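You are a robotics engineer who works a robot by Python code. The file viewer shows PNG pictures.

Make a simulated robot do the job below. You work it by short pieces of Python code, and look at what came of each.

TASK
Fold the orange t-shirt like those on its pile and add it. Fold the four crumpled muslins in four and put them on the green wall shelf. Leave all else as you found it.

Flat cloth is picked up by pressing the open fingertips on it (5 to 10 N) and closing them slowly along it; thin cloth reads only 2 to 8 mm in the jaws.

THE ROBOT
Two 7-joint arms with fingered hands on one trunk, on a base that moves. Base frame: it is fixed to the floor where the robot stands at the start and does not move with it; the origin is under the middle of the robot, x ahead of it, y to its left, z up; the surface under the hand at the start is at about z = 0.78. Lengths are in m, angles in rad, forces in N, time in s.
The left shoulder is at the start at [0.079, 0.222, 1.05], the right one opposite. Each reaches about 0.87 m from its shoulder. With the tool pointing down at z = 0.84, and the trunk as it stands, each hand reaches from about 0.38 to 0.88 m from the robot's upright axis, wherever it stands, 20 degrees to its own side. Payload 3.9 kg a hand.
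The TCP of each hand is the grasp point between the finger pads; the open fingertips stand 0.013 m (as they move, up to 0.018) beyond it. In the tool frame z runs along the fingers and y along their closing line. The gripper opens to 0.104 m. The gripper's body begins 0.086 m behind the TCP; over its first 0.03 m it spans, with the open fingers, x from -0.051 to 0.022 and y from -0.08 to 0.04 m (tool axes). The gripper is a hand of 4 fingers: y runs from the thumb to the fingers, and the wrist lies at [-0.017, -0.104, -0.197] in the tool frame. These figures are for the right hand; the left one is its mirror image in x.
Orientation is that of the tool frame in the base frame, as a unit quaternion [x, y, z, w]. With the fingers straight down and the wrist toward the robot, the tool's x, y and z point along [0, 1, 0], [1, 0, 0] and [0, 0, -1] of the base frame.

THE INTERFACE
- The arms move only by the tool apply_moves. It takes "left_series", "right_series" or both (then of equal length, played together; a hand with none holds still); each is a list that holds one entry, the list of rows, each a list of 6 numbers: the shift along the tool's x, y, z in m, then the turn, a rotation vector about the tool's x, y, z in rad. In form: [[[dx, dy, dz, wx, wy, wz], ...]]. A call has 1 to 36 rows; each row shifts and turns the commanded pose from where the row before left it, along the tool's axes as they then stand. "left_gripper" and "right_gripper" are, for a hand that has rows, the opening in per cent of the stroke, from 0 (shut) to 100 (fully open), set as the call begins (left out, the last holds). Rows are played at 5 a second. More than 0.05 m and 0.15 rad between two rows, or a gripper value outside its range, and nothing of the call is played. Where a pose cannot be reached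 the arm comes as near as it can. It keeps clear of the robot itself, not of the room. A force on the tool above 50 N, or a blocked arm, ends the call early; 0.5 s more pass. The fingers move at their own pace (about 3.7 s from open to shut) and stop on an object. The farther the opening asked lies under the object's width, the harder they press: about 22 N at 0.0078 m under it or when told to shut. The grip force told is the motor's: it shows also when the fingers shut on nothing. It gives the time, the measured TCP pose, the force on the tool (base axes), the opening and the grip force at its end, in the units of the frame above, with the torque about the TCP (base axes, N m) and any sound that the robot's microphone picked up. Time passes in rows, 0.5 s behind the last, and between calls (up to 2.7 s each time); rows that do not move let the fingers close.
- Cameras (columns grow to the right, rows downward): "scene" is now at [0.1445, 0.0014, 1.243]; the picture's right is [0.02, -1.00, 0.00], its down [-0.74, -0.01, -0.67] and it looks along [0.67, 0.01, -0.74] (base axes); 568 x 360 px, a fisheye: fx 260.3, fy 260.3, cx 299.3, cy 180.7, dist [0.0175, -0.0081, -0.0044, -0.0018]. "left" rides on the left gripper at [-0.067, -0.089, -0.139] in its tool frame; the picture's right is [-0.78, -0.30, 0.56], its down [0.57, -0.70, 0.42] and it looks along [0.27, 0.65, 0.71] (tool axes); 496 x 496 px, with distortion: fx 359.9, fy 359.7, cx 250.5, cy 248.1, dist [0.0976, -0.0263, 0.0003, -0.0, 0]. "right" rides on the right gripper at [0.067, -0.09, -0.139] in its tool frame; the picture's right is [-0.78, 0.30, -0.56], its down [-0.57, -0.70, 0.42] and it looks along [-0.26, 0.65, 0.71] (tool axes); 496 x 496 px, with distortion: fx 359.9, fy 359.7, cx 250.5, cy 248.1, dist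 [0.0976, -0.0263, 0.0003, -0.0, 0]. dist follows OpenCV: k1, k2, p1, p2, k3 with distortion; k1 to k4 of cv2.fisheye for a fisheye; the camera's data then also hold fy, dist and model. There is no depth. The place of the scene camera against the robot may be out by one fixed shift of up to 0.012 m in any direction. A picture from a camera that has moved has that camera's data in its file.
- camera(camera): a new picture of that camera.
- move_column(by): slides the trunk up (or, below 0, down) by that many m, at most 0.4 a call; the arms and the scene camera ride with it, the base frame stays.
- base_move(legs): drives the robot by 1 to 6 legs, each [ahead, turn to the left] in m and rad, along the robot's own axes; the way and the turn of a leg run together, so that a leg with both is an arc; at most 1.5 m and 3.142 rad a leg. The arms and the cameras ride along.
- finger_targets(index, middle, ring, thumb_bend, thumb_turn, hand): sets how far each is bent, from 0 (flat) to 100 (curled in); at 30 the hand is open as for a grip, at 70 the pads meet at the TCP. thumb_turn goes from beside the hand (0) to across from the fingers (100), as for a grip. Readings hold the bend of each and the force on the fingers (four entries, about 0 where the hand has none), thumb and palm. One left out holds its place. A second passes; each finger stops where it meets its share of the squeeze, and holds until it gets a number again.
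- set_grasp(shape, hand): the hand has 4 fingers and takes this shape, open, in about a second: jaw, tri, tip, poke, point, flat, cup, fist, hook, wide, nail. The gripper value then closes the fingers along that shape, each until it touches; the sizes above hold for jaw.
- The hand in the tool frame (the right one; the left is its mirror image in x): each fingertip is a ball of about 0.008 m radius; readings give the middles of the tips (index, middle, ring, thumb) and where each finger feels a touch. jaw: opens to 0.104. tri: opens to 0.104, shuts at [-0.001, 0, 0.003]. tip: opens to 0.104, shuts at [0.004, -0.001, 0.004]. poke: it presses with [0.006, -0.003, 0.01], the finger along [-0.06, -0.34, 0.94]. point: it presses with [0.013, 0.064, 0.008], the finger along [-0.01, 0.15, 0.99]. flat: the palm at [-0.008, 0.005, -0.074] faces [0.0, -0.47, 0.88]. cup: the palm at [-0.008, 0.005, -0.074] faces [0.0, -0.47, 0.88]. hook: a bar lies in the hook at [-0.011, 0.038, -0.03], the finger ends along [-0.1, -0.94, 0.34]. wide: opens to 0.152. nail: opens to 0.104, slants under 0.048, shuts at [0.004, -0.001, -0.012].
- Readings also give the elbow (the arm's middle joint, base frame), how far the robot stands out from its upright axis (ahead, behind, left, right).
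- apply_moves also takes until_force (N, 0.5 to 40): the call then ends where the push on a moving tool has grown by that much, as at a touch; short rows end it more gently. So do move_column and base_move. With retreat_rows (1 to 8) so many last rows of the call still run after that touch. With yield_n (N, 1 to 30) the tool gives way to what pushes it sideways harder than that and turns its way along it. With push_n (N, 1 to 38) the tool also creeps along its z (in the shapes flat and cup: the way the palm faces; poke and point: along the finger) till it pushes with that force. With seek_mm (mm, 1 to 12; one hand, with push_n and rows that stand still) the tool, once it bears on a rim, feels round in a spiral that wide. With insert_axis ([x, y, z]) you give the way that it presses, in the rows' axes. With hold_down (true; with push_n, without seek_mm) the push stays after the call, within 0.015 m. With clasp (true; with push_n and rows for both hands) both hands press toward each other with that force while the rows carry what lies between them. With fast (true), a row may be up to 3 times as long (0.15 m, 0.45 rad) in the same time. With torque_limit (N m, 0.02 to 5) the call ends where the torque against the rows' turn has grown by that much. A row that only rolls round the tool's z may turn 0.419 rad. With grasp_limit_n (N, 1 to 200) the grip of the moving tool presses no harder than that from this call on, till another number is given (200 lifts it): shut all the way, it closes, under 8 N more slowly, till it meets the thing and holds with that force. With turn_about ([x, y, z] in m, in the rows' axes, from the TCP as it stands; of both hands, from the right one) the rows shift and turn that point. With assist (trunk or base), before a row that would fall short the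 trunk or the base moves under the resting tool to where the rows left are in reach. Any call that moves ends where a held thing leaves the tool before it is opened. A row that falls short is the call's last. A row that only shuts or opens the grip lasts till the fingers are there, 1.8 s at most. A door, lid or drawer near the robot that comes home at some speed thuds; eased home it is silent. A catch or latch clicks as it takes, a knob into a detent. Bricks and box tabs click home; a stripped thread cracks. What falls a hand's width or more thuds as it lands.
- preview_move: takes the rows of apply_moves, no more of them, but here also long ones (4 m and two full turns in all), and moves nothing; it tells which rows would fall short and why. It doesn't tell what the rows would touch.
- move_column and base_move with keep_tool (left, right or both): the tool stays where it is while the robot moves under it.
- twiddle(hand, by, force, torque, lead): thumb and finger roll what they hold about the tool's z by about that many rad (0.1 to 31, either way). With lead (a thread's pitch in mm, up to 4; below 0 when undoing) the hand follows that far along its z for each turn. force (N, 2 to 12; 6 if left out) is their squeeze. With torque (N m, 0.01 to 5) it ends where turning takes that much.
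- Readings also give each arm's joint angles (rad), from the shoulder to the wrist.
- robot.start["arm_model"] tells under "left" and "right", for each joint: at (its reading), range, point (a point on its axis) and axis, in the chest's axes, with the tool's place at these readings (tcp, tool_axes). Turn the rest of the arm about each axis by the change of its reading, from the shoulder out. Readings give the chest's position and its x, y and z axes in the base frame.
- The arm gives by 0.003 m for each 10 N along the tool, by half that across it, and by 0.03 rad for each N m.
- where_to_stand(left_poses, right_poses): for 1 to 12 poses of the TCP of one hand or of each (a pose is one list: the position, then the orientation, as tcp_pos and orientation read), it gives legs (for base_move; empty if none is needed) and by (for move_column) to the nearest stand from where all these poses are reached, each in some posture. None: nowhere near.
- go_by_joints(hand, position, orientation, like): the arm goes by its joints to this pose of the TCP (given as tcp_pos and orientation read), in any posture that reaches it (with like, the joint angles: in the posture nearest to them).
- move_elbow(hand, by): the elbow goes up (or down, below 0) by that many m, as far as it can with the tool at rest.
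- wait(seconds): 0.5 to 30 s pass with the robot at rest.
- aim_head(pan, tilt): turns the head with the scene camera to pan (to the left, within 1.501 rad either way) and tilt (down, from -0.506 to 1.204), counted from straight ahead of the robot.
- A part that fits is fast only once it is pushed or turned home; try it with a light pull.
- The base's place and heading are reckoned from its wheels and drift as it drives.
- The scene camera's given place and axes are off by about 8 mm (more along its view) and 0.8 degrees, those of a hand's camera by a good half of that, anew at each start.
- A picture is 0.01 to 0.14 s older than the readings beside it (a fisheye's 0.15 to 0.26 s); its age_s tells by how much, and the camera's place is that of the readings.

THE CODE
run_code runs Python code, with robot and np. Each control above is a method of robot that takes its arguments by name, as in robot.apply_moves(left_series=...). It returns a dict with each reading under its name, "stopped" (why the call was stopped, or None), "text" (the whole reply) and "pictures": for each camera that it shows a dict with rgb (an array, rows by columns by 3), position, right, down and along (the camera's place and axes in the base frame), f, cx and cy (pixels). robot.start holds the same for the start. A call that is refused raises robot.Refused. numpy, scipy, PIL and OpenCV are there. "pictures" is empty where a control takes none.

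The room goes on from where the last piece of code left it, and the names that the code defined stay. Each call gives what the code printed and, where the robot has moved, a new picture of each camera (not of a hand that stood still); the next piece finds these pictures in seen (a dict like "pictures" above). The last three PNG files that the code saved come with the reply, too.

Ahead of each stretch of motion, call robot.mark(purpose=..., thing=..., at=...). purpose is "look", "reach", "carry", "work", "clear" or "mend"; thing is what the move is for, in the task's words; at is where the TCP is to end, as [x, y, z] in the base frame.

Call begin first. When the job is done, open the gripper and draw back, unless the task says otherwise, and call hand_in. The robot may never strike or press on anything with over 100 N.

Request:
begin()

```text
The code runs in /workdir/runs/start0.
clock: 0.0
left_tcp_pos: [0.5502, 0.2591, 0.9102]
left_orientation: [0.709, 0.705, 0.002, -0.001]
left_ft_force: [0.0, 0.0, 0.0]
left_torque: [0.0, 0.0, 0.0]
left_opening: 0.1037
left_gripper_force: 0.0
left_shape: jaw
left_bend: [30.0, 30.0, 30.0, 30.0, 98.0]
left_finger forces: [0.0, 0.1, 0.0, 0.1, 0.1, 0.0]
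left_fingertips: [[-0.0118, 0.0594, 0.0031], [0.011, 0.0598, 0.0034], [0.0354, 0.0597, 0.0005], [0.0007, -0.0603, 0.0013]]
left_joint angles: [0.445, 0.899, -0.168, 2.222, 0.759, -1.7, 0.702]
left_elbow: [0.2099, 0.435, 0.901]
right_tcp_pos: [0.5517, -0.2863, 0.876]
right_orientation: [0.708, 0.706, 0.003, 0.002]
right_ft_force: [0.0, 0.0, 0.0]
right_torque: [0.0, 0.0, 0.0]
right_opening: 0.1037
right_gripper_force: 0.1
right_shape: jaw
right_bend: [30.0, 30.0, 30.0, 30.0, 98.0]
right_finger forces: [0.0, 0.0, 0.1, 0.1, 0.0, 0.0]
right_fingertips: [[0.0122, 0.059, 0.0033], [-0.011, 0.0594, 0.0035], [-0.0351, 0.0587, 0.0003], [0.0002, -0.0594, 0.0013]]
right_joint angles: [0.346, 0.585, -0.028, 2.173, 0.504, -1.765, 0.428]
right_elbow: [0.199, -0.3741, 0.833]
trunk travel left (down, up): [-0.501, 0.439]
robot x, y, heading: [-0.003, -0.0031, -0.004]
stands out: [0.63, 0.24, 0.51, 0.45]
chest position: [0.0002, -0.0, 1.0479]
chest axes: [[1.0, 0.0, -0.0002], [0.0, 1.0, 0.0], [0.0002, 0.0, 1.0]]
head pan, tilt: [0.016, 0.829]
at 0 s; pictures: scene, right, left
```

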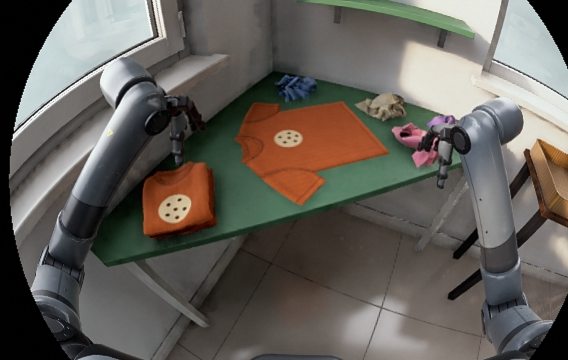

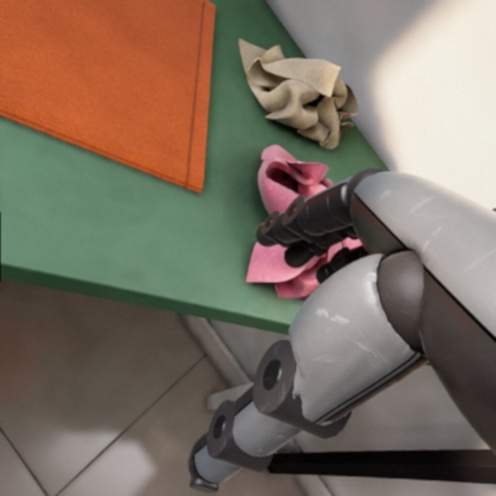

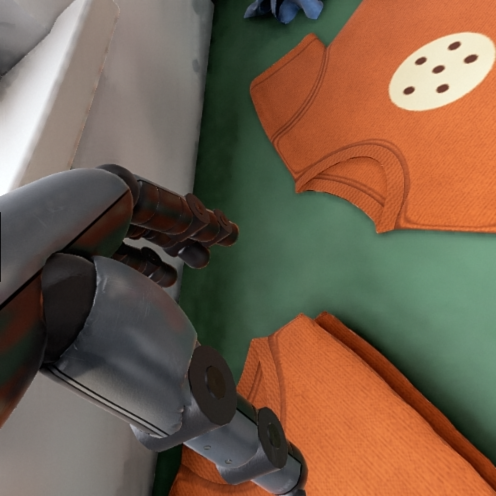

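```python
import numpy as np, cv2, json
from PIL import Image
s=robot.start
print(s.keys())
for k,v in s['pictures'].items():
    print(k,{a:(b if a!='rgb' else b.shape) for a,b in v.items()})
print(s['arm_model'])
im=s['pictures']['scene']['rgb']
Image.fromarray(im).resize((568*3,360*3),Image.LANCZOS).save('scene0.png')
print([m for m in dir(robot) if not m.startswith('_')])
print(s['text'])
```

```text
dict_keys(['stopped', 'text', 'clock', 'left_tcp_pos', 'left_orientation', 'left_ft_force', 'left_torque', 'left_opening', 'left_gripper_force', 'left_shape', 'left_bend', 'left_finger forces', 'left_fingertips', 'left_joint angles', 'left_elbow', 'right_tcp_pos', 'right_orientation', 'right_ft_force', 'right_torque', 'right_opening', 'right_gripper_force', 'right_shape', 'right_bend', 'right_finger forces', 'right_fingertips', 'right_joint angles', 'right_elbow', 'trunk travel left (down, up)', 'robot x, y, heading', 'stands out', 'chest position', 'chest axes', 'head pan, tilt', 'pictures', 'arm_model'])
scene {'position': array([0.1445, 0.0014, 1.243 ]), 'right': array([ 0.0151, -0.9999,  0.    ]), 'down': array([-0.7378, -0.0111, -0.6749]), 'along': array([ 0.6748,  0.0102, -0.7379]), 'f': 260.3, 'cx': 299.3, 'cy': 180.7, 'fy': 260.3, 'dist': array([ 0.0175, -0.0081, -0.0044, -0.0018]), 'model': 'fisheye', 'age_s': 0.229, 'rgb': (360, 568, 3)}
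right {'position': array([ 0.4602, -0.2197,  1.015 ]), 'right': array([ 0.2912, -0.7771,  0.558 ]), 'down': array([-0.7016, -0.57  , -0.4277]), 'along': array([ 0.6504, -0.2669, -0.7112]), 'f': 359.9, 'cx': 250.5, 'cy': 248.1, 'fy': 359.7, 'dist': array([ 0.0976, -0.0263,  0.0003, -0.    ,  0.    ]), 'model': 'radial', 'age_s': 0.107, 'rgb': (496, 496, 3)}
left {'position': array([0.4596, 0.1913, 1.049 ]), 'right': array([-0.3016, -0.773 , -0.5582]), 'down': array([-0.6992,  0.5774, -0.4216]), 'along': array([ 0.6482,  0.2631, -0.7146]), 'f': 359.9, 'cx': 250.5, 'cy': 248.1, 'fy': 359.7, 'dist': array([ 0.0976, -0.0263,  0.0003, -0.    ,  0.    ]), 'model': 'radial', 'age_s': 0.125, 'rgb': (496, 496, 3)}
{'left': {'at': [0.44593, 0.89884, -0.16825, 2.22215, 0.75922, -1.69925, 0.70232], 'range': [[-1.15192, 2.96706], [-0.40143, 2.56563], [-2.56563, 2.56563], [0.03491, 2.51327], [-2.86234, 2.86234], [-2.00713, 2.00713], [-3.00197, 3.00197]], 'point': [[0.0698, 0.1535, 0.0001], [0.0787, 0.2224, 0.002], [0.1096, 0.2883, -0.0453], [0.2094, 0.4349, -0.1472], [0.2918, 0.3784, -0.0943], [0.4451, 0.2756, 0.0588], [0.4783, 0.2756, 0.0149]], 'axis': [[0.0, -0.9553, -0.2955], [0.9022, -0.1274, 0.4121], [-0.3563, -0.7588, 0.5453], [0.0887, -0.6084, -0.7887], [-0.5238, 0.645, -0.5564], [-0.5189, -0.7596, -0.3921], [-0.6029, 0.0, 0.7978]], 'slides': [False, False, False, False, False, False, False], 'tcp': [0.5498, 0.259, -0.1377], 'tool_axes': [[0.0046, 1.0, 0.0035], [1.0, -0.0046, 0.0013], [0.0013, 0.0035, -1.0]]}, 'right': {'at': [0.34645, 0.58469, -0.0274, 2.17241, 0.50475, -1.76488, 0.4283], 'range': [[-1.15192, 2.96706], [-0.40143, 2.56563], [-2.56563, 2.56563], [0.03491, 2.51327], [-2.86234, 2.86234], [-2.00713, 2.00713], [-3.00197, 3.00197]], 'point': [[0.0698, -0.1536, 0.0001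], [0.0768, -0.2227, 0.0012], [0.1051, -0.2691, -0.0664], [0.1992, -0.3738, -0.2149], [0.2877, -0.3407, -0.1528], [0.4452, -0.3031, 0.024], [0.4786, -0.3031, -0.0197]], 'axis': [[0.0, -0.9553, 0.2955], [-0.9406, -0.1003, -0.3245], [0.326, -0.5351, -0.7794], [-0.0697, -0.8357, 0.5447], [0.5927, 0.4045, 0.6965], [0.327, -0.9111, 0.2509], [0.6079, -0.0005, -0.794]], 'slides': [False, False, False, False, False, False, False], 'tcp': [0.5512, -0.2863, -0.1717], 'tool_axes': [[0.0031, 1.0, 0.0018], [1.0, -0.0031, 0.0076], [0.0076, 0.0018, -1.0]]}}
['Refused', 'start']
clock: 0.0
left_tcp_pos: [0.5502, 0.2591, 0.9102]
left_orientation: [0.709, 0.705, 0.002, -0.001]
left_ft_force: [0.0, 0.0, 0.0]
left_torque: [0.0, 0.0, 0.0]
left_opening: 0.1037
left_gripper_force: 0.0
left_shape: jaw
left_bend: [30.0, 30.0, 30.0, 30.0, 98.0]
left_finger forces: [0.0, 0.1, 0.0, 0.1, 0.1, 0.0]
left_fingertips: [[-0.0118, 0.0594, 0.0031], [0.011, 0.0598, 0.0034], [0.0354, 0.0597, 0.0005], [0.0007, -0.0603, 0.0013]]
left_joint angles: [0.445, 0.899, -0.168, 2.222, 0.759, -1.7, 0.702]
left_elbow: [0.2099, 0.435, 0.901]
right_tcp_pos: [0.5517, -0.2863, 0.876]
right_orientation: [0.708, 0.706, 0.003, 0.002]
right_ft_force: [0.0, 0.0, 0.0]
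right_torque: [0.0, 0.0, 0.0]
right_opening: 0.1037
right_gripper_force: 0.1
right_shape: jaw
right_bend: [30.0, 30.0, 30.0, 30.0, 98.0]
right_finger forces: [0.0, 0.0, 0.1, 0.1, 0.0, 0.0]
right_fingertips: [[0.0122, 0.059, 0.0033], [-0.011, 0.0594, 0.0035], [-0.0351, 0.0587, 0.0003], [0.0002, -0.0594, 0.0013]]
right_joint angles: [0.346, 0.585, -0.028, 2.173, 0.504, -1.765, 0.428]
right_elbow: [0.199, -0.3741, 0.833]
trunk travel left (down, up): [-0.501, 0.439]
robot x, y, heading: [-0.003, -0.0031, -0.004]
stands out: [0.63, 0.24, 0.51, 0.45]
chest position: [0.0002, -0.0, 1.0479]
chest axes: [[1.0, 0.0, -0.0002], [0.0, 1.0, 0.0], [0.0002, 0.0, 1.0]]
head pan, tilt: [0.016, 0.829]
at 0 s; pictures: scene0.png
```

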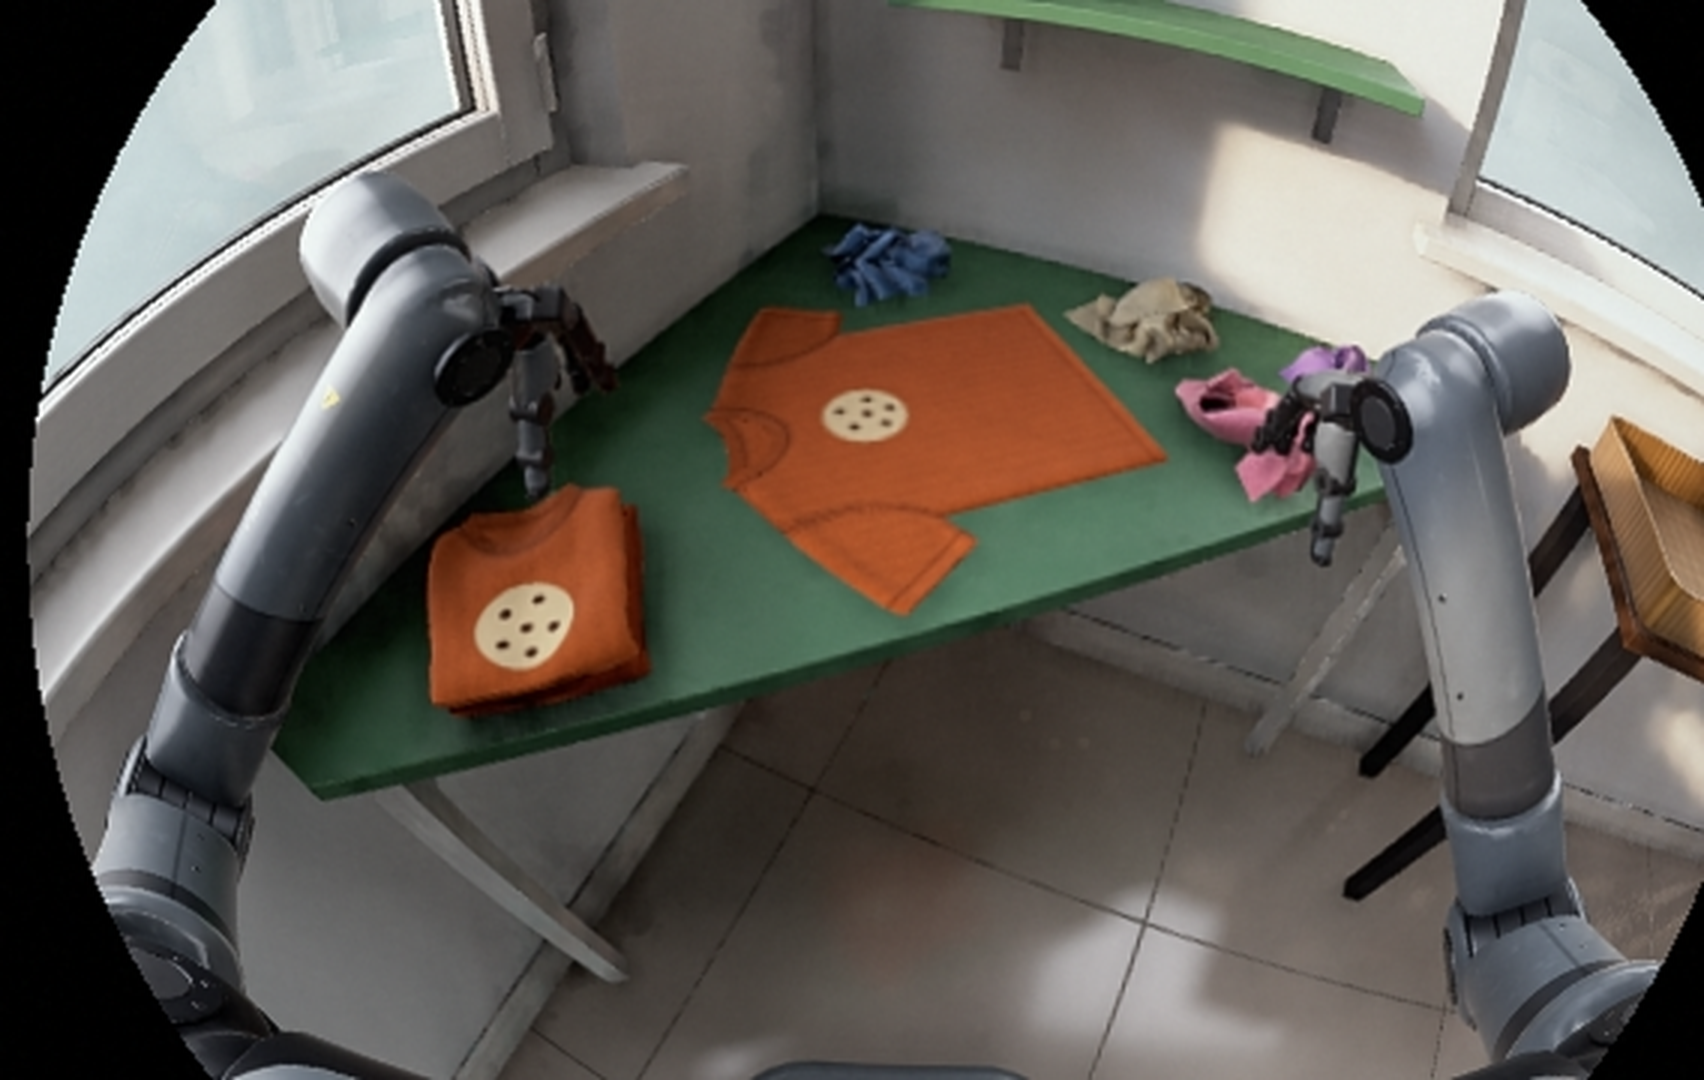

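```python
from scipy.spatial.transform import Rotation as Rot
from PIL import ImageDraw
def camR(c): return np.array([c['right'],c['down'],c['along']]).T
def camK(c): return np.array([[c['f'],0,c['cx']],[0,c.get('fy',c['f']),c['cy']],[0,0,1.]])
def proj(c,P):
    P=np.asarray(P,float); sh=P.shape[:-1]
    Q=(P.reshape(-1,3)-c['position'])@camR(c)
    if c['model']=='fisheye':
        r=np.hypot(Q[:,0],Q[:,1]); th=np.arctan2(r,Q[:,2]); k=c['dist']
        td=th*(1+k[0]*th**2+k[1]*th**4+k[2]*th**6+k[3]*th**8)
        x=Q[:,0]/np.maximum(r,1e-9)*td; y=Q[:,1]/np.maximum(r,1e-9)*td
        bad=th>1.35
    else:
        z=np.maximum(Q[:,2],1e-6); a=Q[:,0]/z;b=Q[:,1]/z;r2=a*a+b*b;k=c['dist']
        d=1+k[0]*r2+k[1]*r2*r2+k[4]*r2**3
        x=a*d+2*k[2]*a*b+k[3]*(r2+2*a*a); y=b*d+k[2]*(r2+2*b*b)+2*k[3]*a*b
        bad=(Q[:,2]<=0.01)|(r2>1.6)
    uv=np.stack([c['f']*x+c['cx'],c['fy']*y+c['cy']],-1); uv[bad]=-1000
    return uv.reshape(sh+(2,))
def ray(c,uv):
    uv=np.asarray(uv,float).reshape(-1,1,2)
    if c['model']=='fisheye':
        x=(uv[:,0,0]-c['cx'])/c['f']; y=(uv[:,0,1]-c['cy'])/c['fy']; td=np.hypot(x,y); th=td.copy(); k=c['dist']
        for _ in range(20): th=td/(1+k[0]*th**2+k[1]*th**4+k[2]*th**6+k[3]*th**8)
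        d=np.stack([x/np.maximum(td,1e-9)*np.sin(th),y/np.maximum(td,1e-9)*np.sin(th),np.cos(th)],-1)
    else:
        n=cv2.undistortPoints(uv,camK(c),np.asarray(c['dist'],float))[:,0]
        d=np.c_[n,np.ones(len(n))]; d/=np.linalg.norm(d,axis=1)[:,None]
    return d@camR(c).T
def onz(c,uv,z):
    d=ray(c,uv); t=(z-c['position'][2])/d[:,2]
    return c['position']+d*t[:,None]
def tri(obs):
    A=np.zeros((3,3));b=np.zeros(3)
    for c,uv in obs:
        d=ray(c,uv)[0];M=np.eye(3)-np.outer(d,d);A+=M;b+=M@c['position']
    P=np.linalg.solve(A,b)
    return P,[np.round(proj(c,P)-uv,1) for c,uv in obs]
def ortho(c,z,x0,x1,y0,y1,res=0.001,grid=0.05,name=None):
    # picture: up = +x, left = +y
    xs=np.arange(x1,x0,-res); ys=np.arange(y1,y0,-res)
    X,Y=np.meshgrid(xs,ys,indexing='ij')
    uv=proj(c,np.stack([X,Y,np.full_like(X,z)],-1)).astype(np.float32)
    o=cv2.remap(c['rgb'],uv[...,0],uv[...,1],cv2.INTER_CUBIC)
    I=Image.fromarray(o)
    if grid:
        d=ImageDraw.Draw(I,'RGBA')
        for x in np.arange(np.ceil(x0/grid)*grid,x1,grid):
            r=(x1-x)/res; d.line([(0,r),(len(ys),r)],fill=(255,255,255,60)); d.text((2,r-10),'%.2f'%x,fill=(255,255,0,255))
        for y in np.arange(np.ceil(y0/grid)*grid,y1,grid):
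            r=(y1-y)/res; d.line([(r,0),(r,len(xs))],fill=(255,255,255,60)); d.text((r+2,2),'%.2f'%y,fill=(255,255,0,255))
    if name: I.save(name)
    return I
P0=robot.start['pictures']
ortho(P0['scene'],0.78,0.2,1.4,-0.7,0.7,0.001,0.1,'o_scene.png')
ortho(P0['left'],0.78,0.3,1.2,-0.3,0.6,0.001,0.1,'o_left.png')
ortho(P0['right'],0.78,0.4,1.3,-0.6,0.3,0.001,0.1,'o_right.png')
```

```text
at 0 s; pictures: o_scene.png, o_left.png, o_right.png
```

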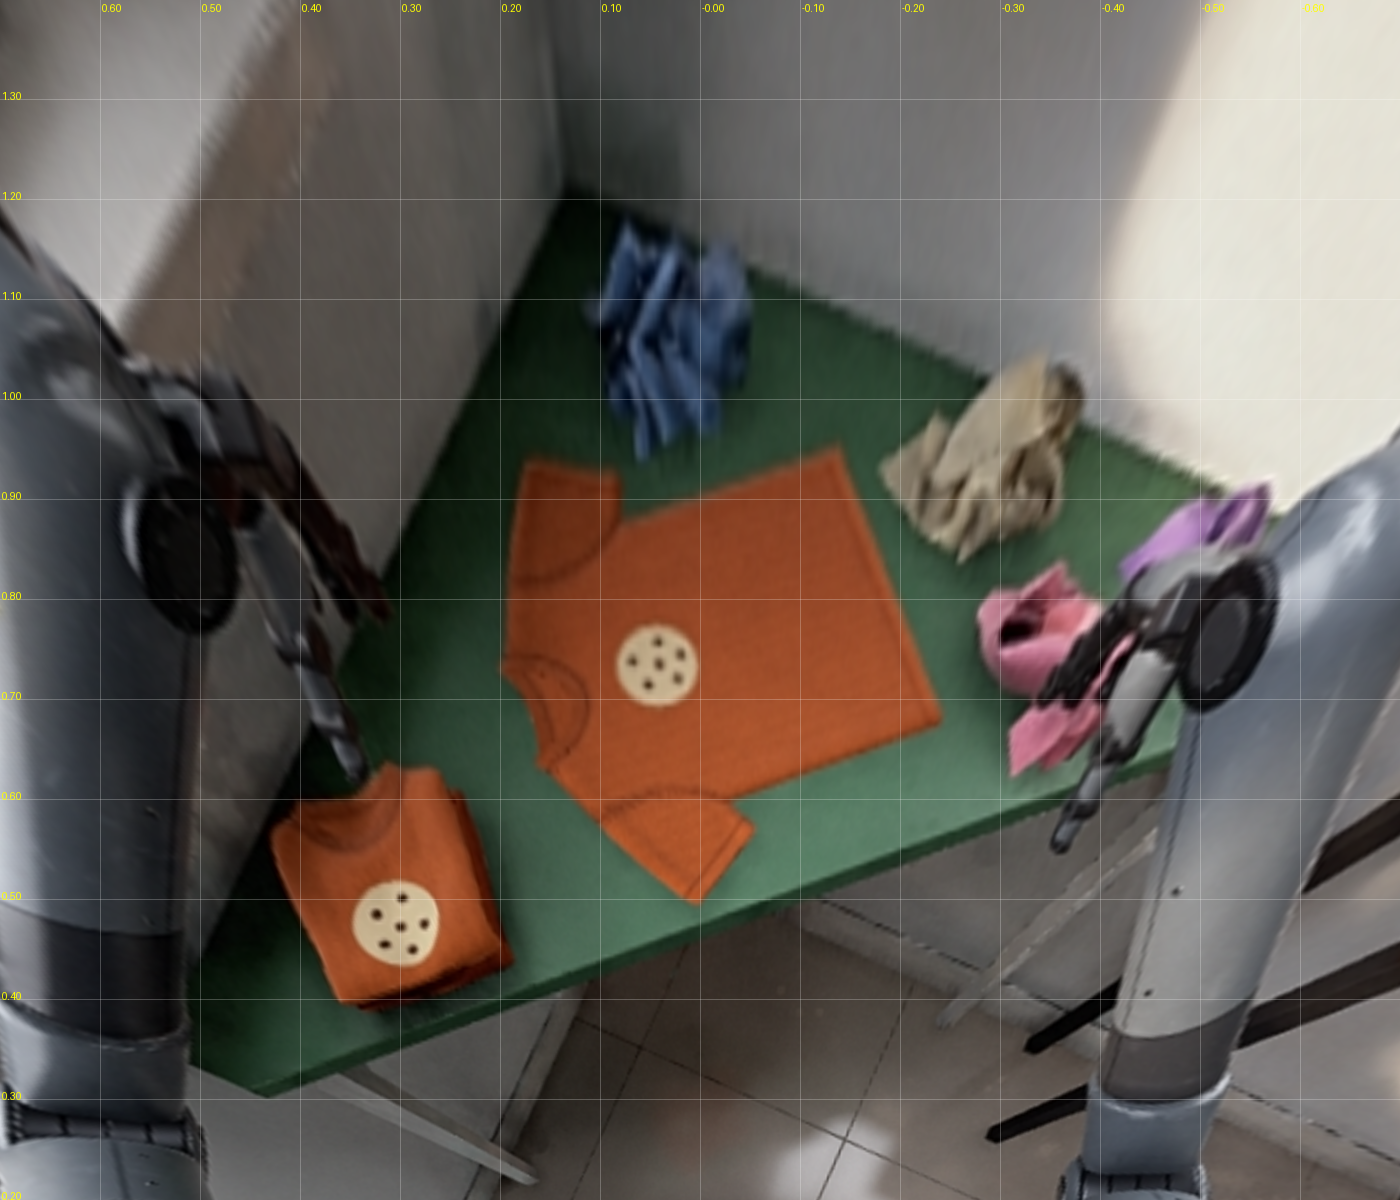

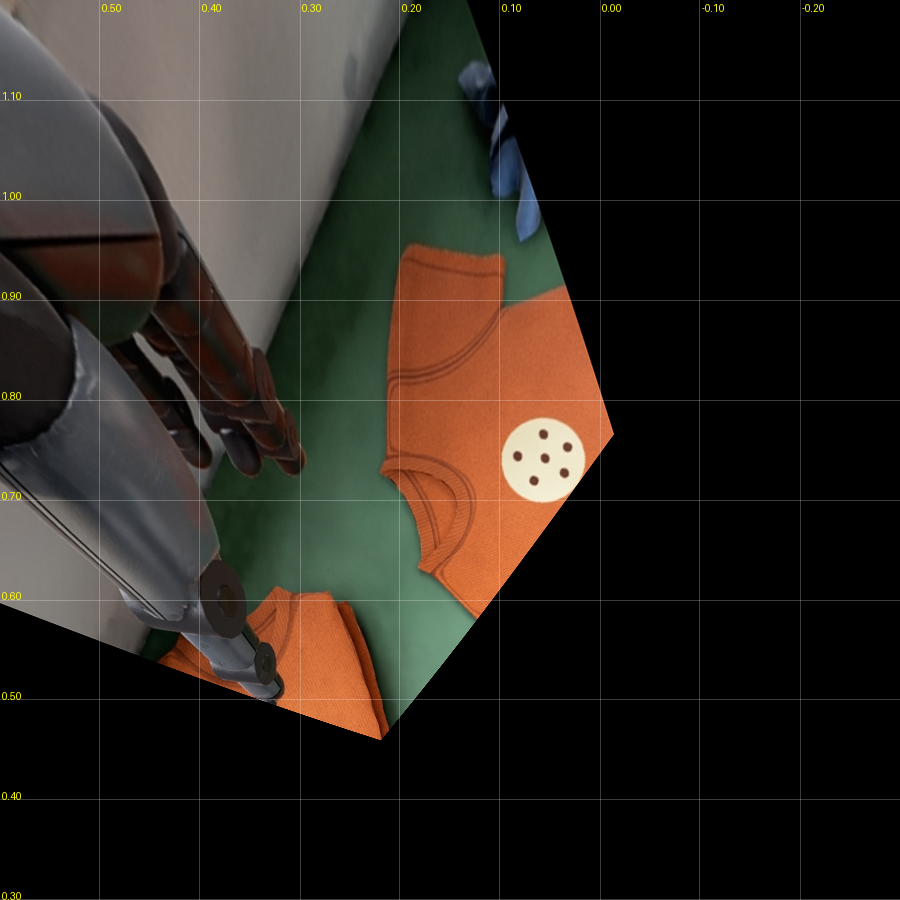

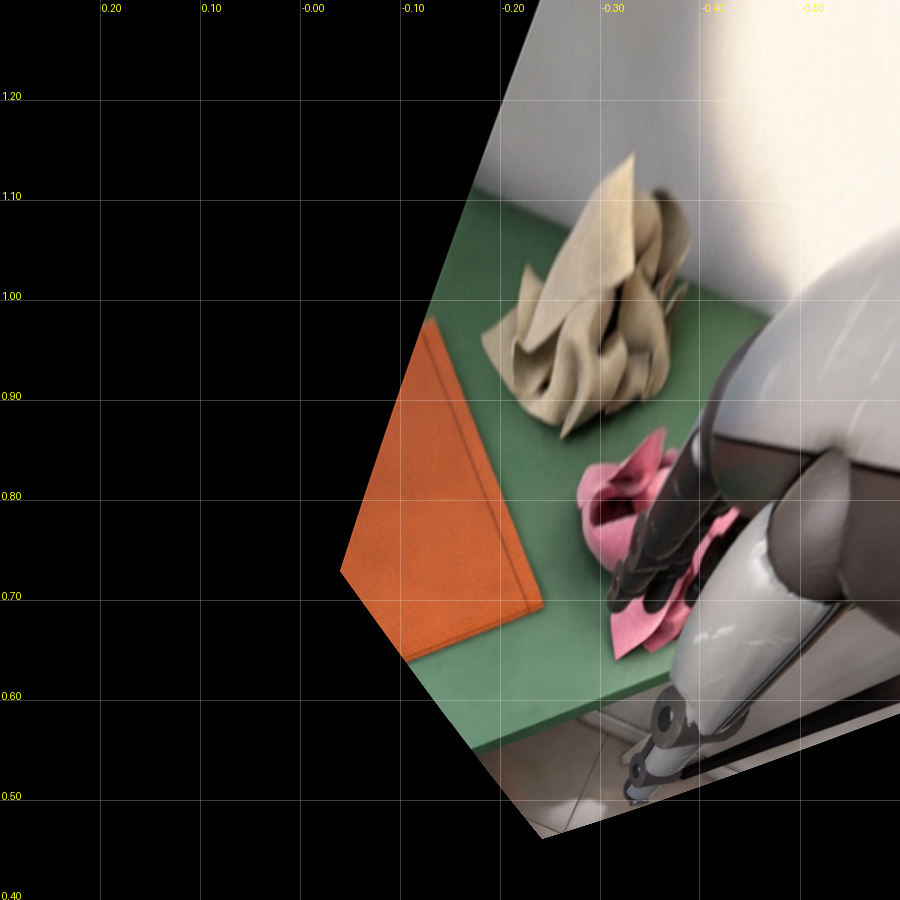

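```python
import time
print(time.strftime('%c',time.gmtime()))
robot.mark(purpose='look',thing='green wall shelf',at=[0.55,-0.286,0.876])
r=robot.aim_head(pan=-0.35,tilt=0.35)
print(r['text'])
print(r['pictures'].keys())
c=robot.camera(camera='scene')
print(c.keys())
S1=c['pictures']['scene']
Image.fromarray(S1['rgb']).resize((568*3,360*3),Image.LANCZOS).save('scene1.png')
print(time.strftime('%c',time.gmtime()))
```

```text
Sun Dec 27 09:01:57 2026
clock: 1.3
left_tcp_pos: [0.5502, 0.259, 0.9102]
left_orientation: [0.709, 0.705, 0.002, -0.001]
left_ft_force: [0.1, 0.0, 0.0]
left_torque: [-0.01, 0.01, -0.01]
left_opening: 0.1037
left_gripper_force: 0.2
left_shape: jaw
left_bend: [30.0, 30.0, 30.0, 30.0, 98.0]
left_finger forces: [0.0, 0.0, 0.0, 0.0, 0.1, 0.0]
left_fingertips: [[-0.0118, 0.0594, 0.0031], [0.011, 0.0598, 0.0034], [0.0354, 0.0597, 0.0005], [0.0007, -0.0603, 0.0013]]
left_joint angles: [0.445, 0.899, -0.168, 2.222, 0.759, -1.7, 0.702]
left_elbow: [0.2099, 0.435, 0.901]
right_tcp_pos: [0.5517, -0.2863, 0.876]
right_orientation: [0.708, 0.706, 0.003, 0.002]
right_ft_force: [-0.1, 0.0, -0.1]
right_torque: [0.0, -0.03, 0.0]
right_opening: 0.1037
right_gripper_force: 0.1
right_shape: jaw
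right_bend: [30.0, 30.0, 30.0, 30.0, 98.0]
right_finger forces: [0.0, 0.0, 0.1, 0.0, 0.0, 0.0]
right_fingertips: [[0.0122, 0.059, 0.0033], [-0.011, 0.0594, 0.0035], [-0.0351, 0.0587, 0.0003], [0.0002, -0.0594, 0.0013]]
right_joint angles: [0.346, 0.585, -0.028, 2.173, 0.504, -1.765, 0.428]
right_elbow: [0.199, -0.3741, 0.833]
trunk travel left (down, up): [-0.501, 0.439]
robot x, y, heading: [-0.003, -0.0031, -0.004]
stands out: [0.63, 0.24, 0.51, 0.45]
chest position: [0.0002, -0.0, 1.0479]
chest axes: [[1.0, 0.0, -0.0001], [0.0, 1.0, 0.0], [0.0001, 0.0, 1.0]]
head pan, tilt: [-0.351, 0.349]
dict_keys([])
dict_keys(['stopped', 'text', 'taken', 'pictures'])
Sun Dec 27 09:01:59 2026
at 1 s; pictures: scene, scene1.png
```

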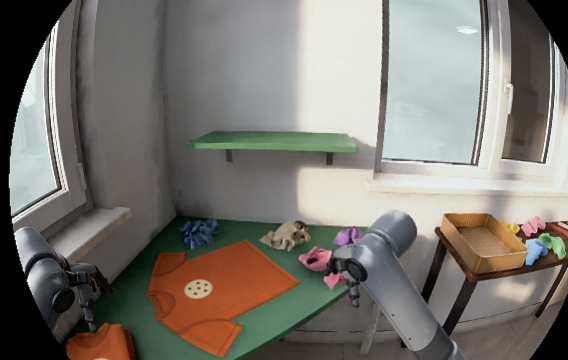

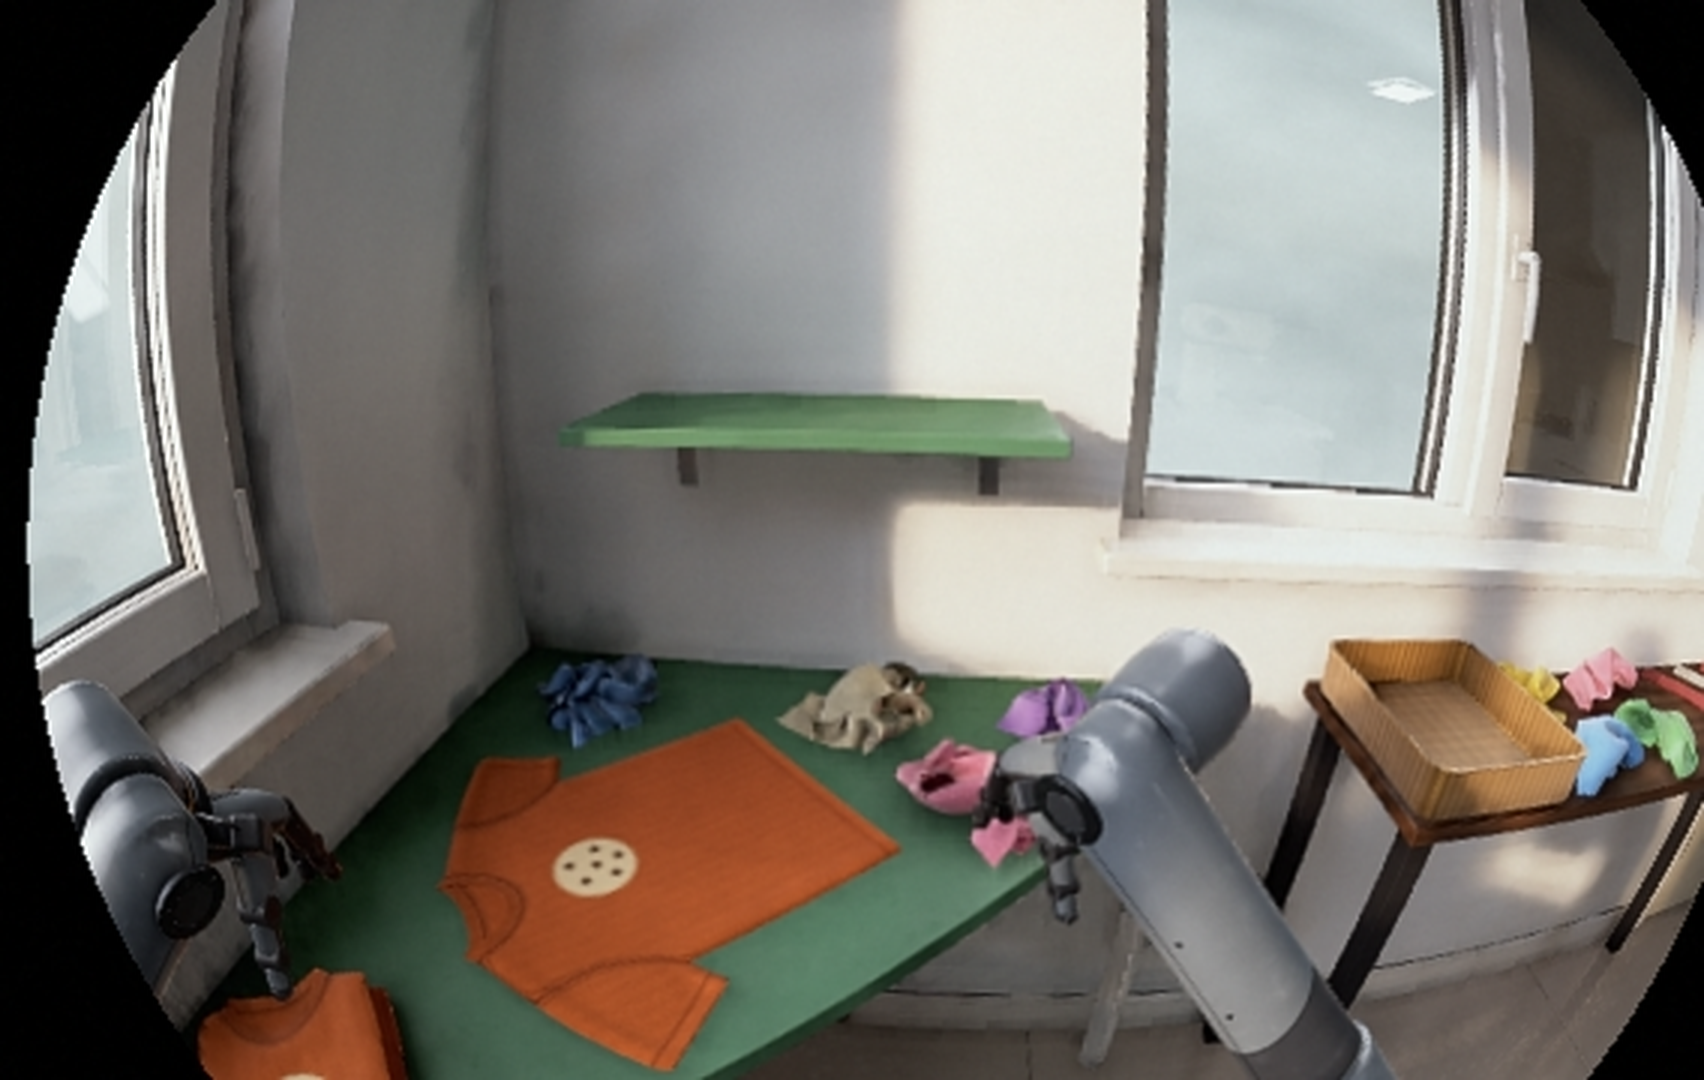

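```python
robot.mark(purpose='look',thing='crumpled muslins',at=[0.55,-0.286,0.876])
r=robot.aim_head(pan=-1.15,tilt=0.45)
S2=robot.camera(camera='scene')['pictures']['scene']
Image.fromarray(S2['rgb']).resize((568*3,360*3),Image.LANCZOS).save('scene2.png')
def crop(c,u0,v0,u1,v1,k,name):
    Image.fromarray(c['rgb'][v0:v1,u0:u1]).resize(((u1-u0)*k,(v1-v0)*k),Image.LANCZOS).save(name)
crop(S2,220,150,420,290,7,'c2.png')
```

```text
at 3 s; pictures: scene, scene2.png, c2.png
```

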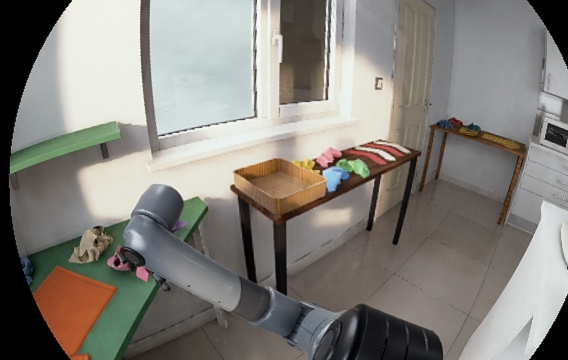

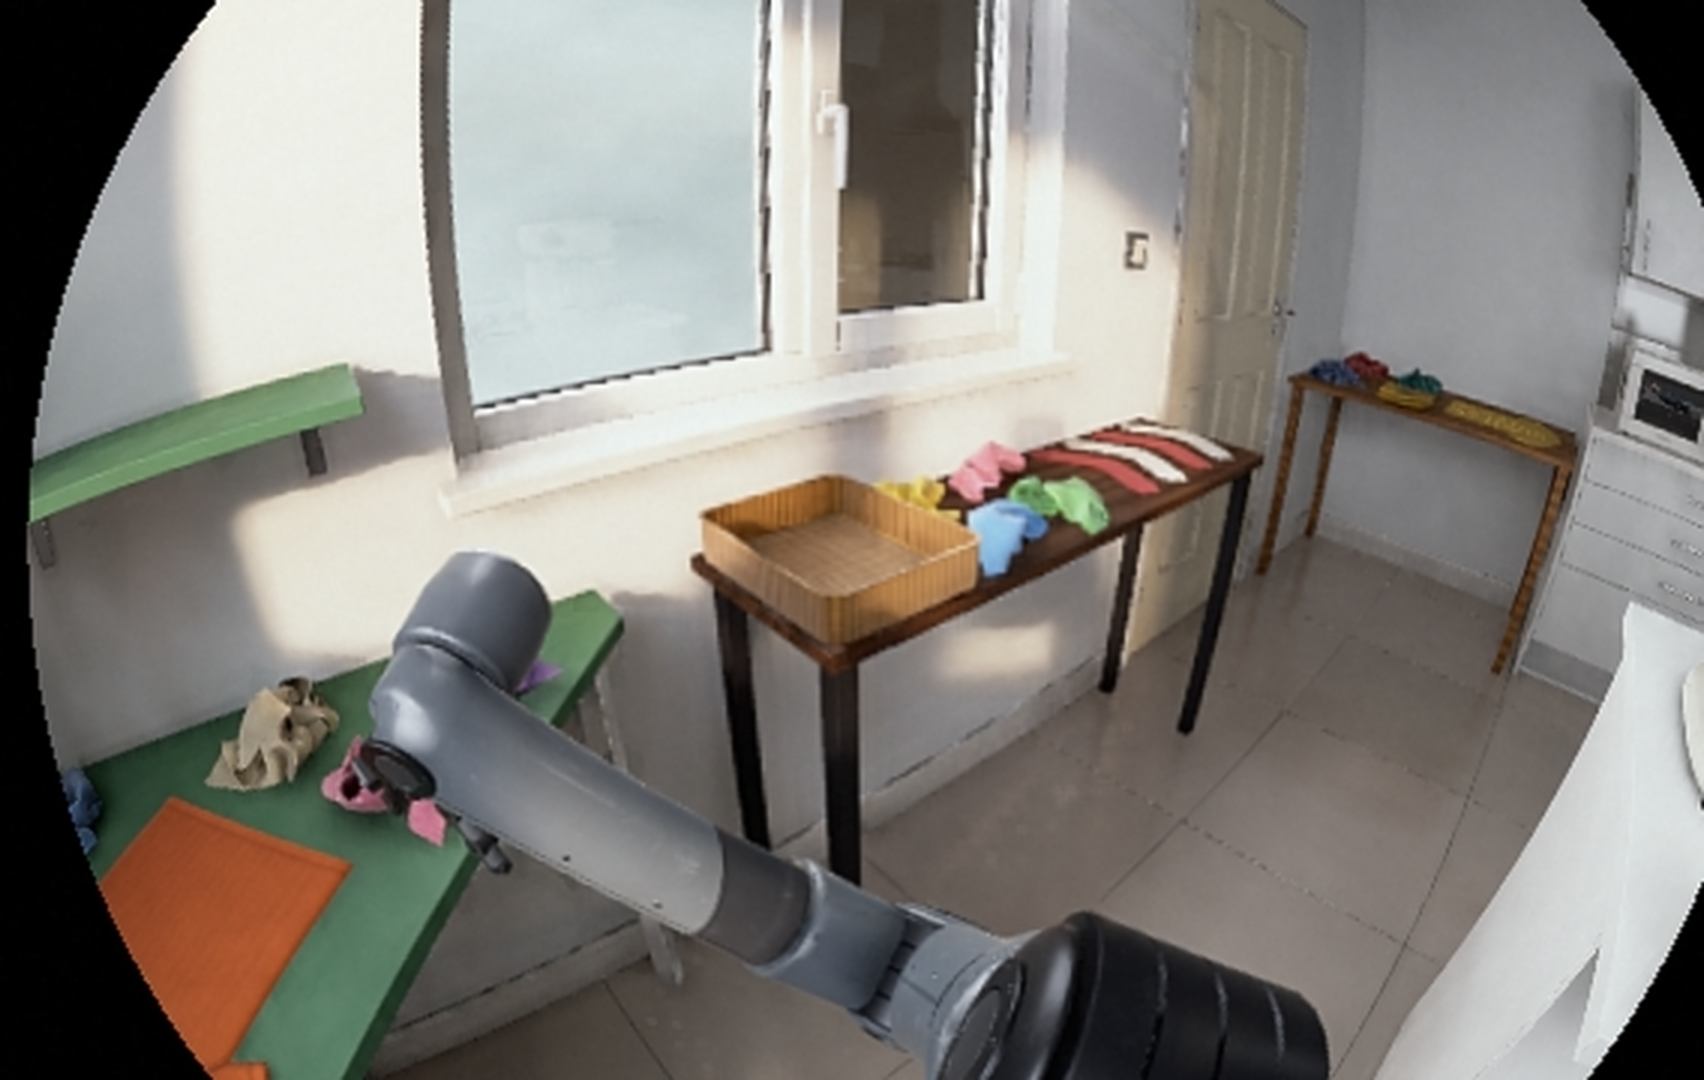

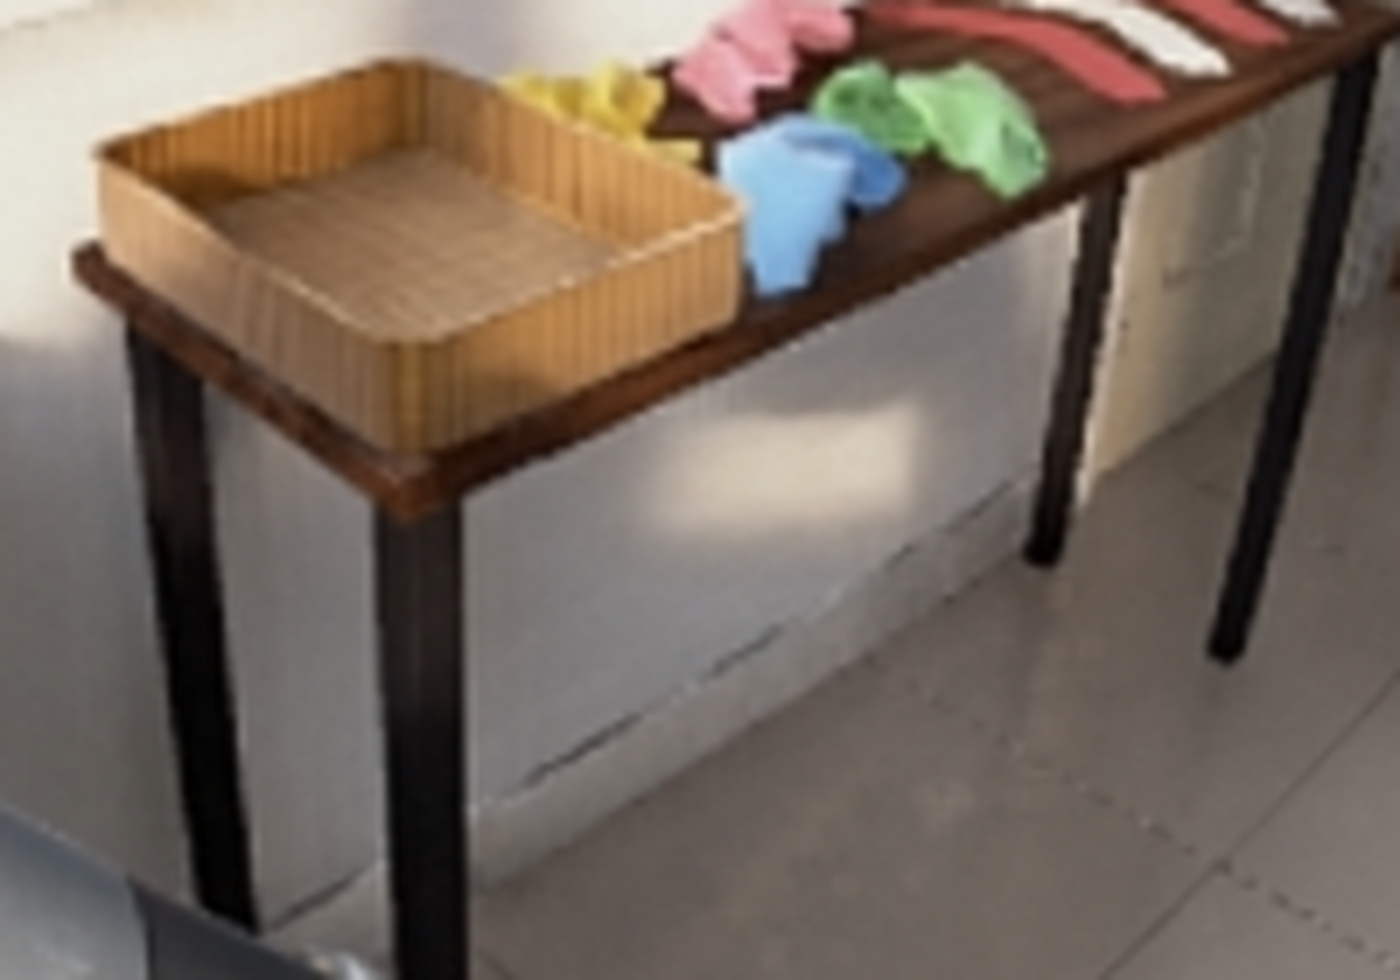

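```python
crop(P0['right'],220,20,400,320,5,'c_r.png')
crop(S2,420,100,540,170,12,'c_far.png')
crop(S1,160,200,400,300,7,'c_tab.png')
```

```text
at 3 s; pictures: c_r.png, c_far.png, c_tab.png
```

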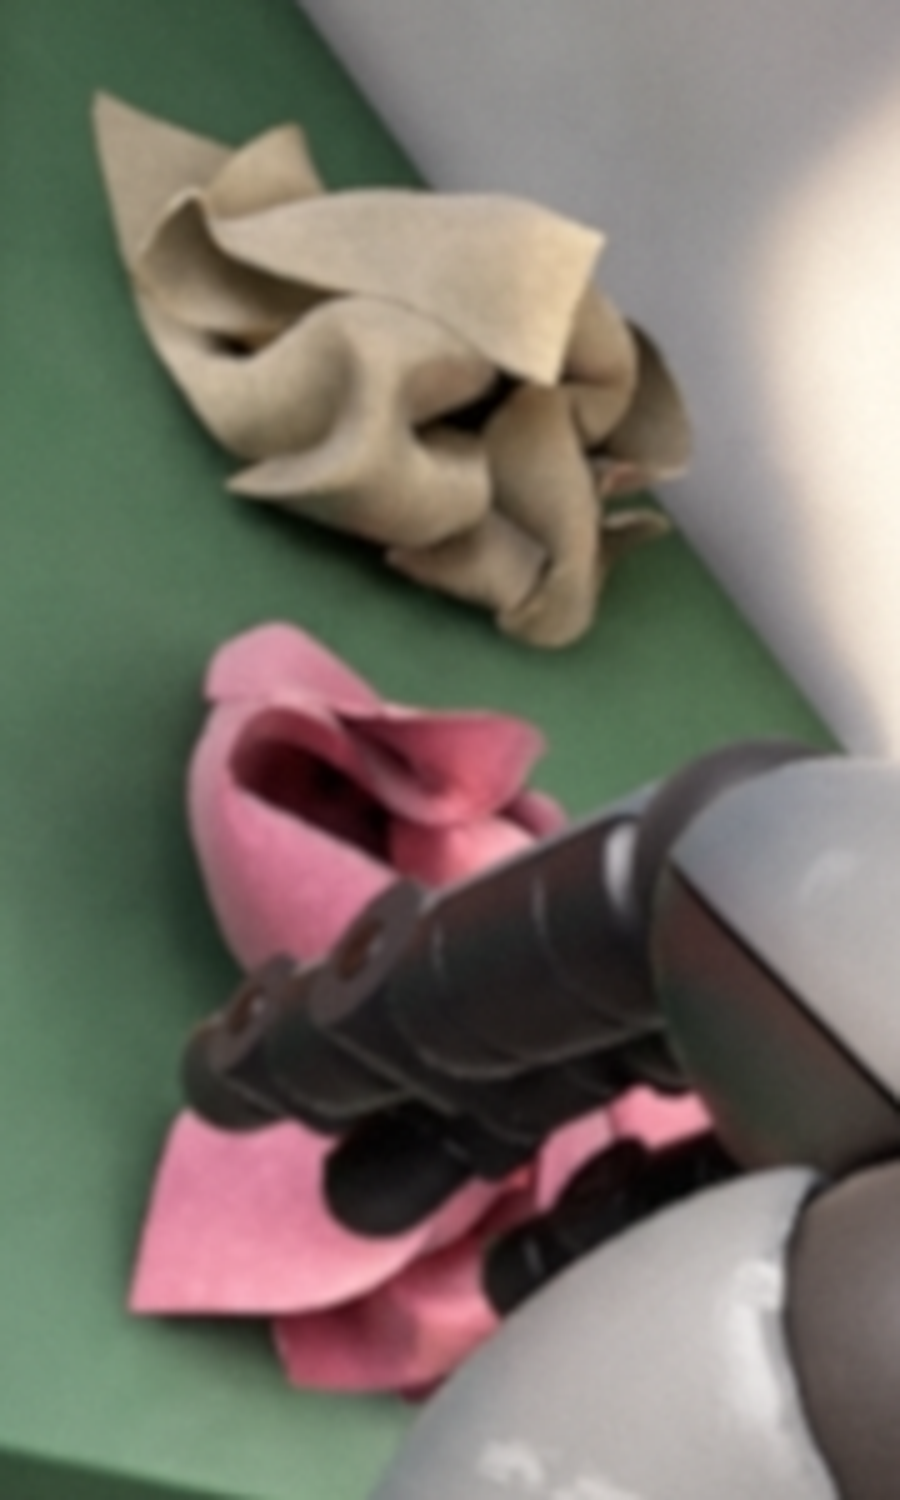

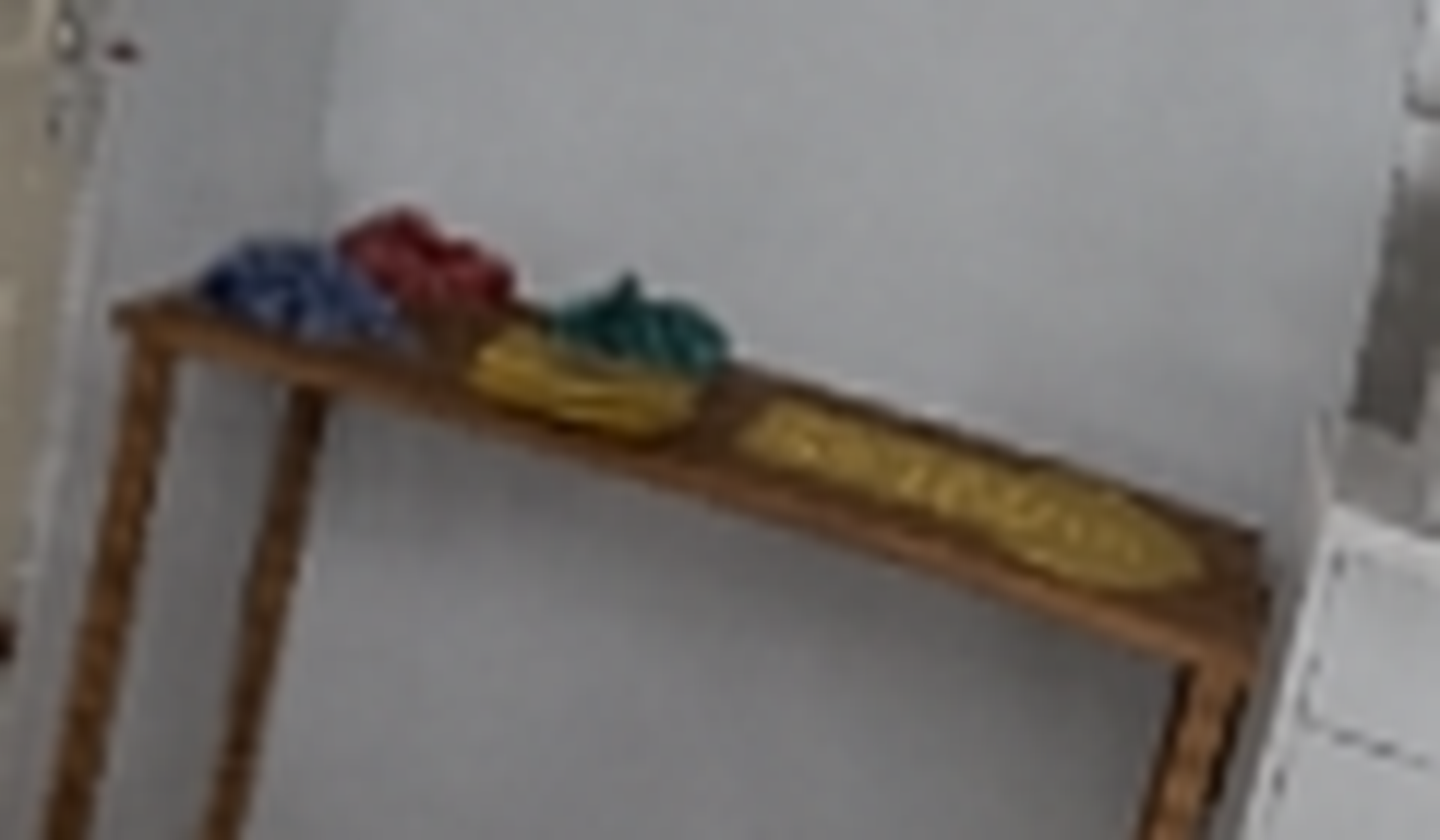

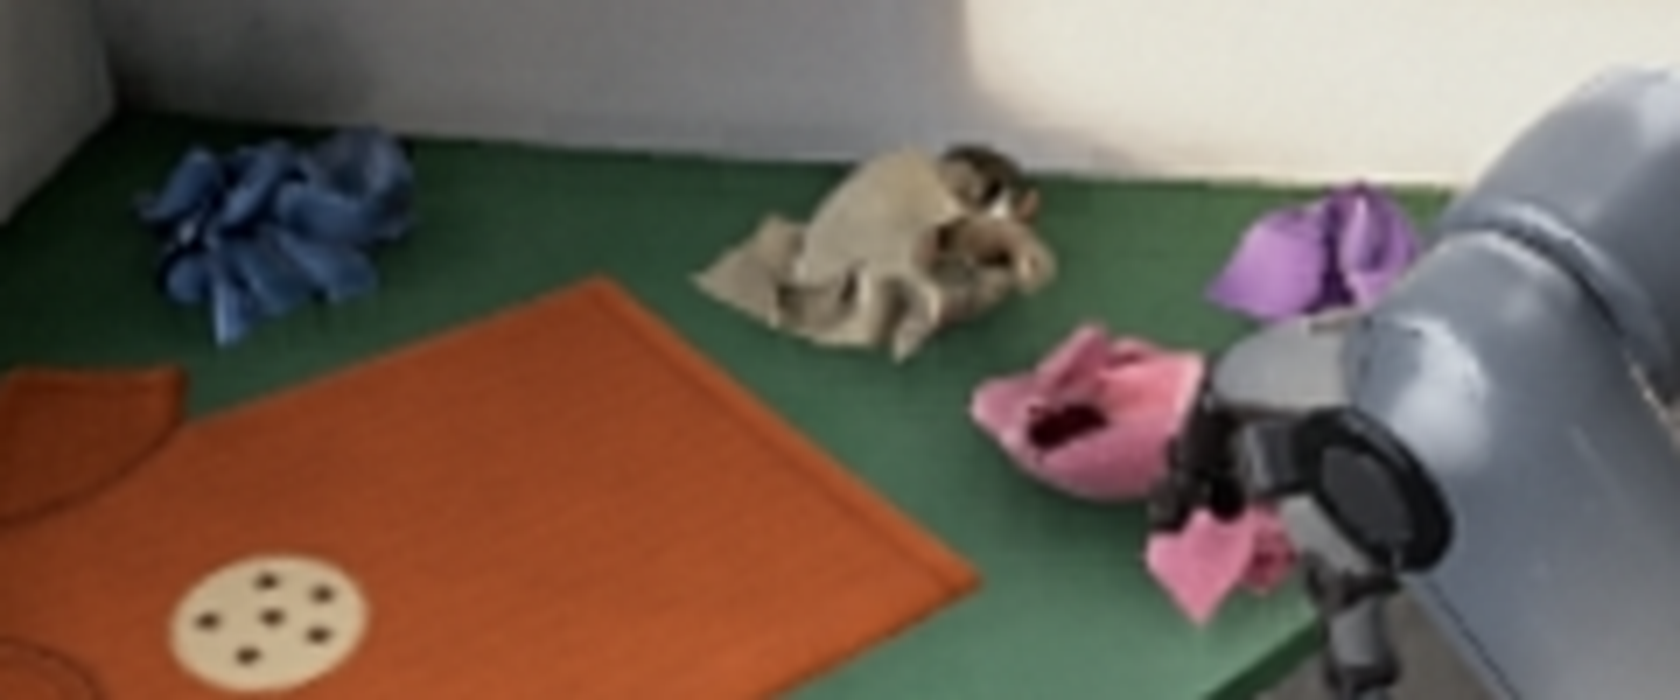

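```python
robot.mark(purpose='look',thing='crumpled muslins',at=[0.55,-0.286,0.876])
r=robot.aim_head(pan=-1.5,tilt=0.3)
S3=robot.camera(camera='scene')['pictures']['scene']
Image.fromarray(S3['rgb']).resize((568*3,360*3),Image.LANCZOS).save('scene3.png')
r=robot.aim_head(pan=1.5,tilt=0.4)
S4=robot.camera(camera='scene')['pictures']['scene']
Image.fromarray(S4['rgb']).resize((568*3,360*3),Image.LANCZOS).save('scene4.png')
```

```text
at 7 s; pictures: scene, scene3.png, scene4.png
```

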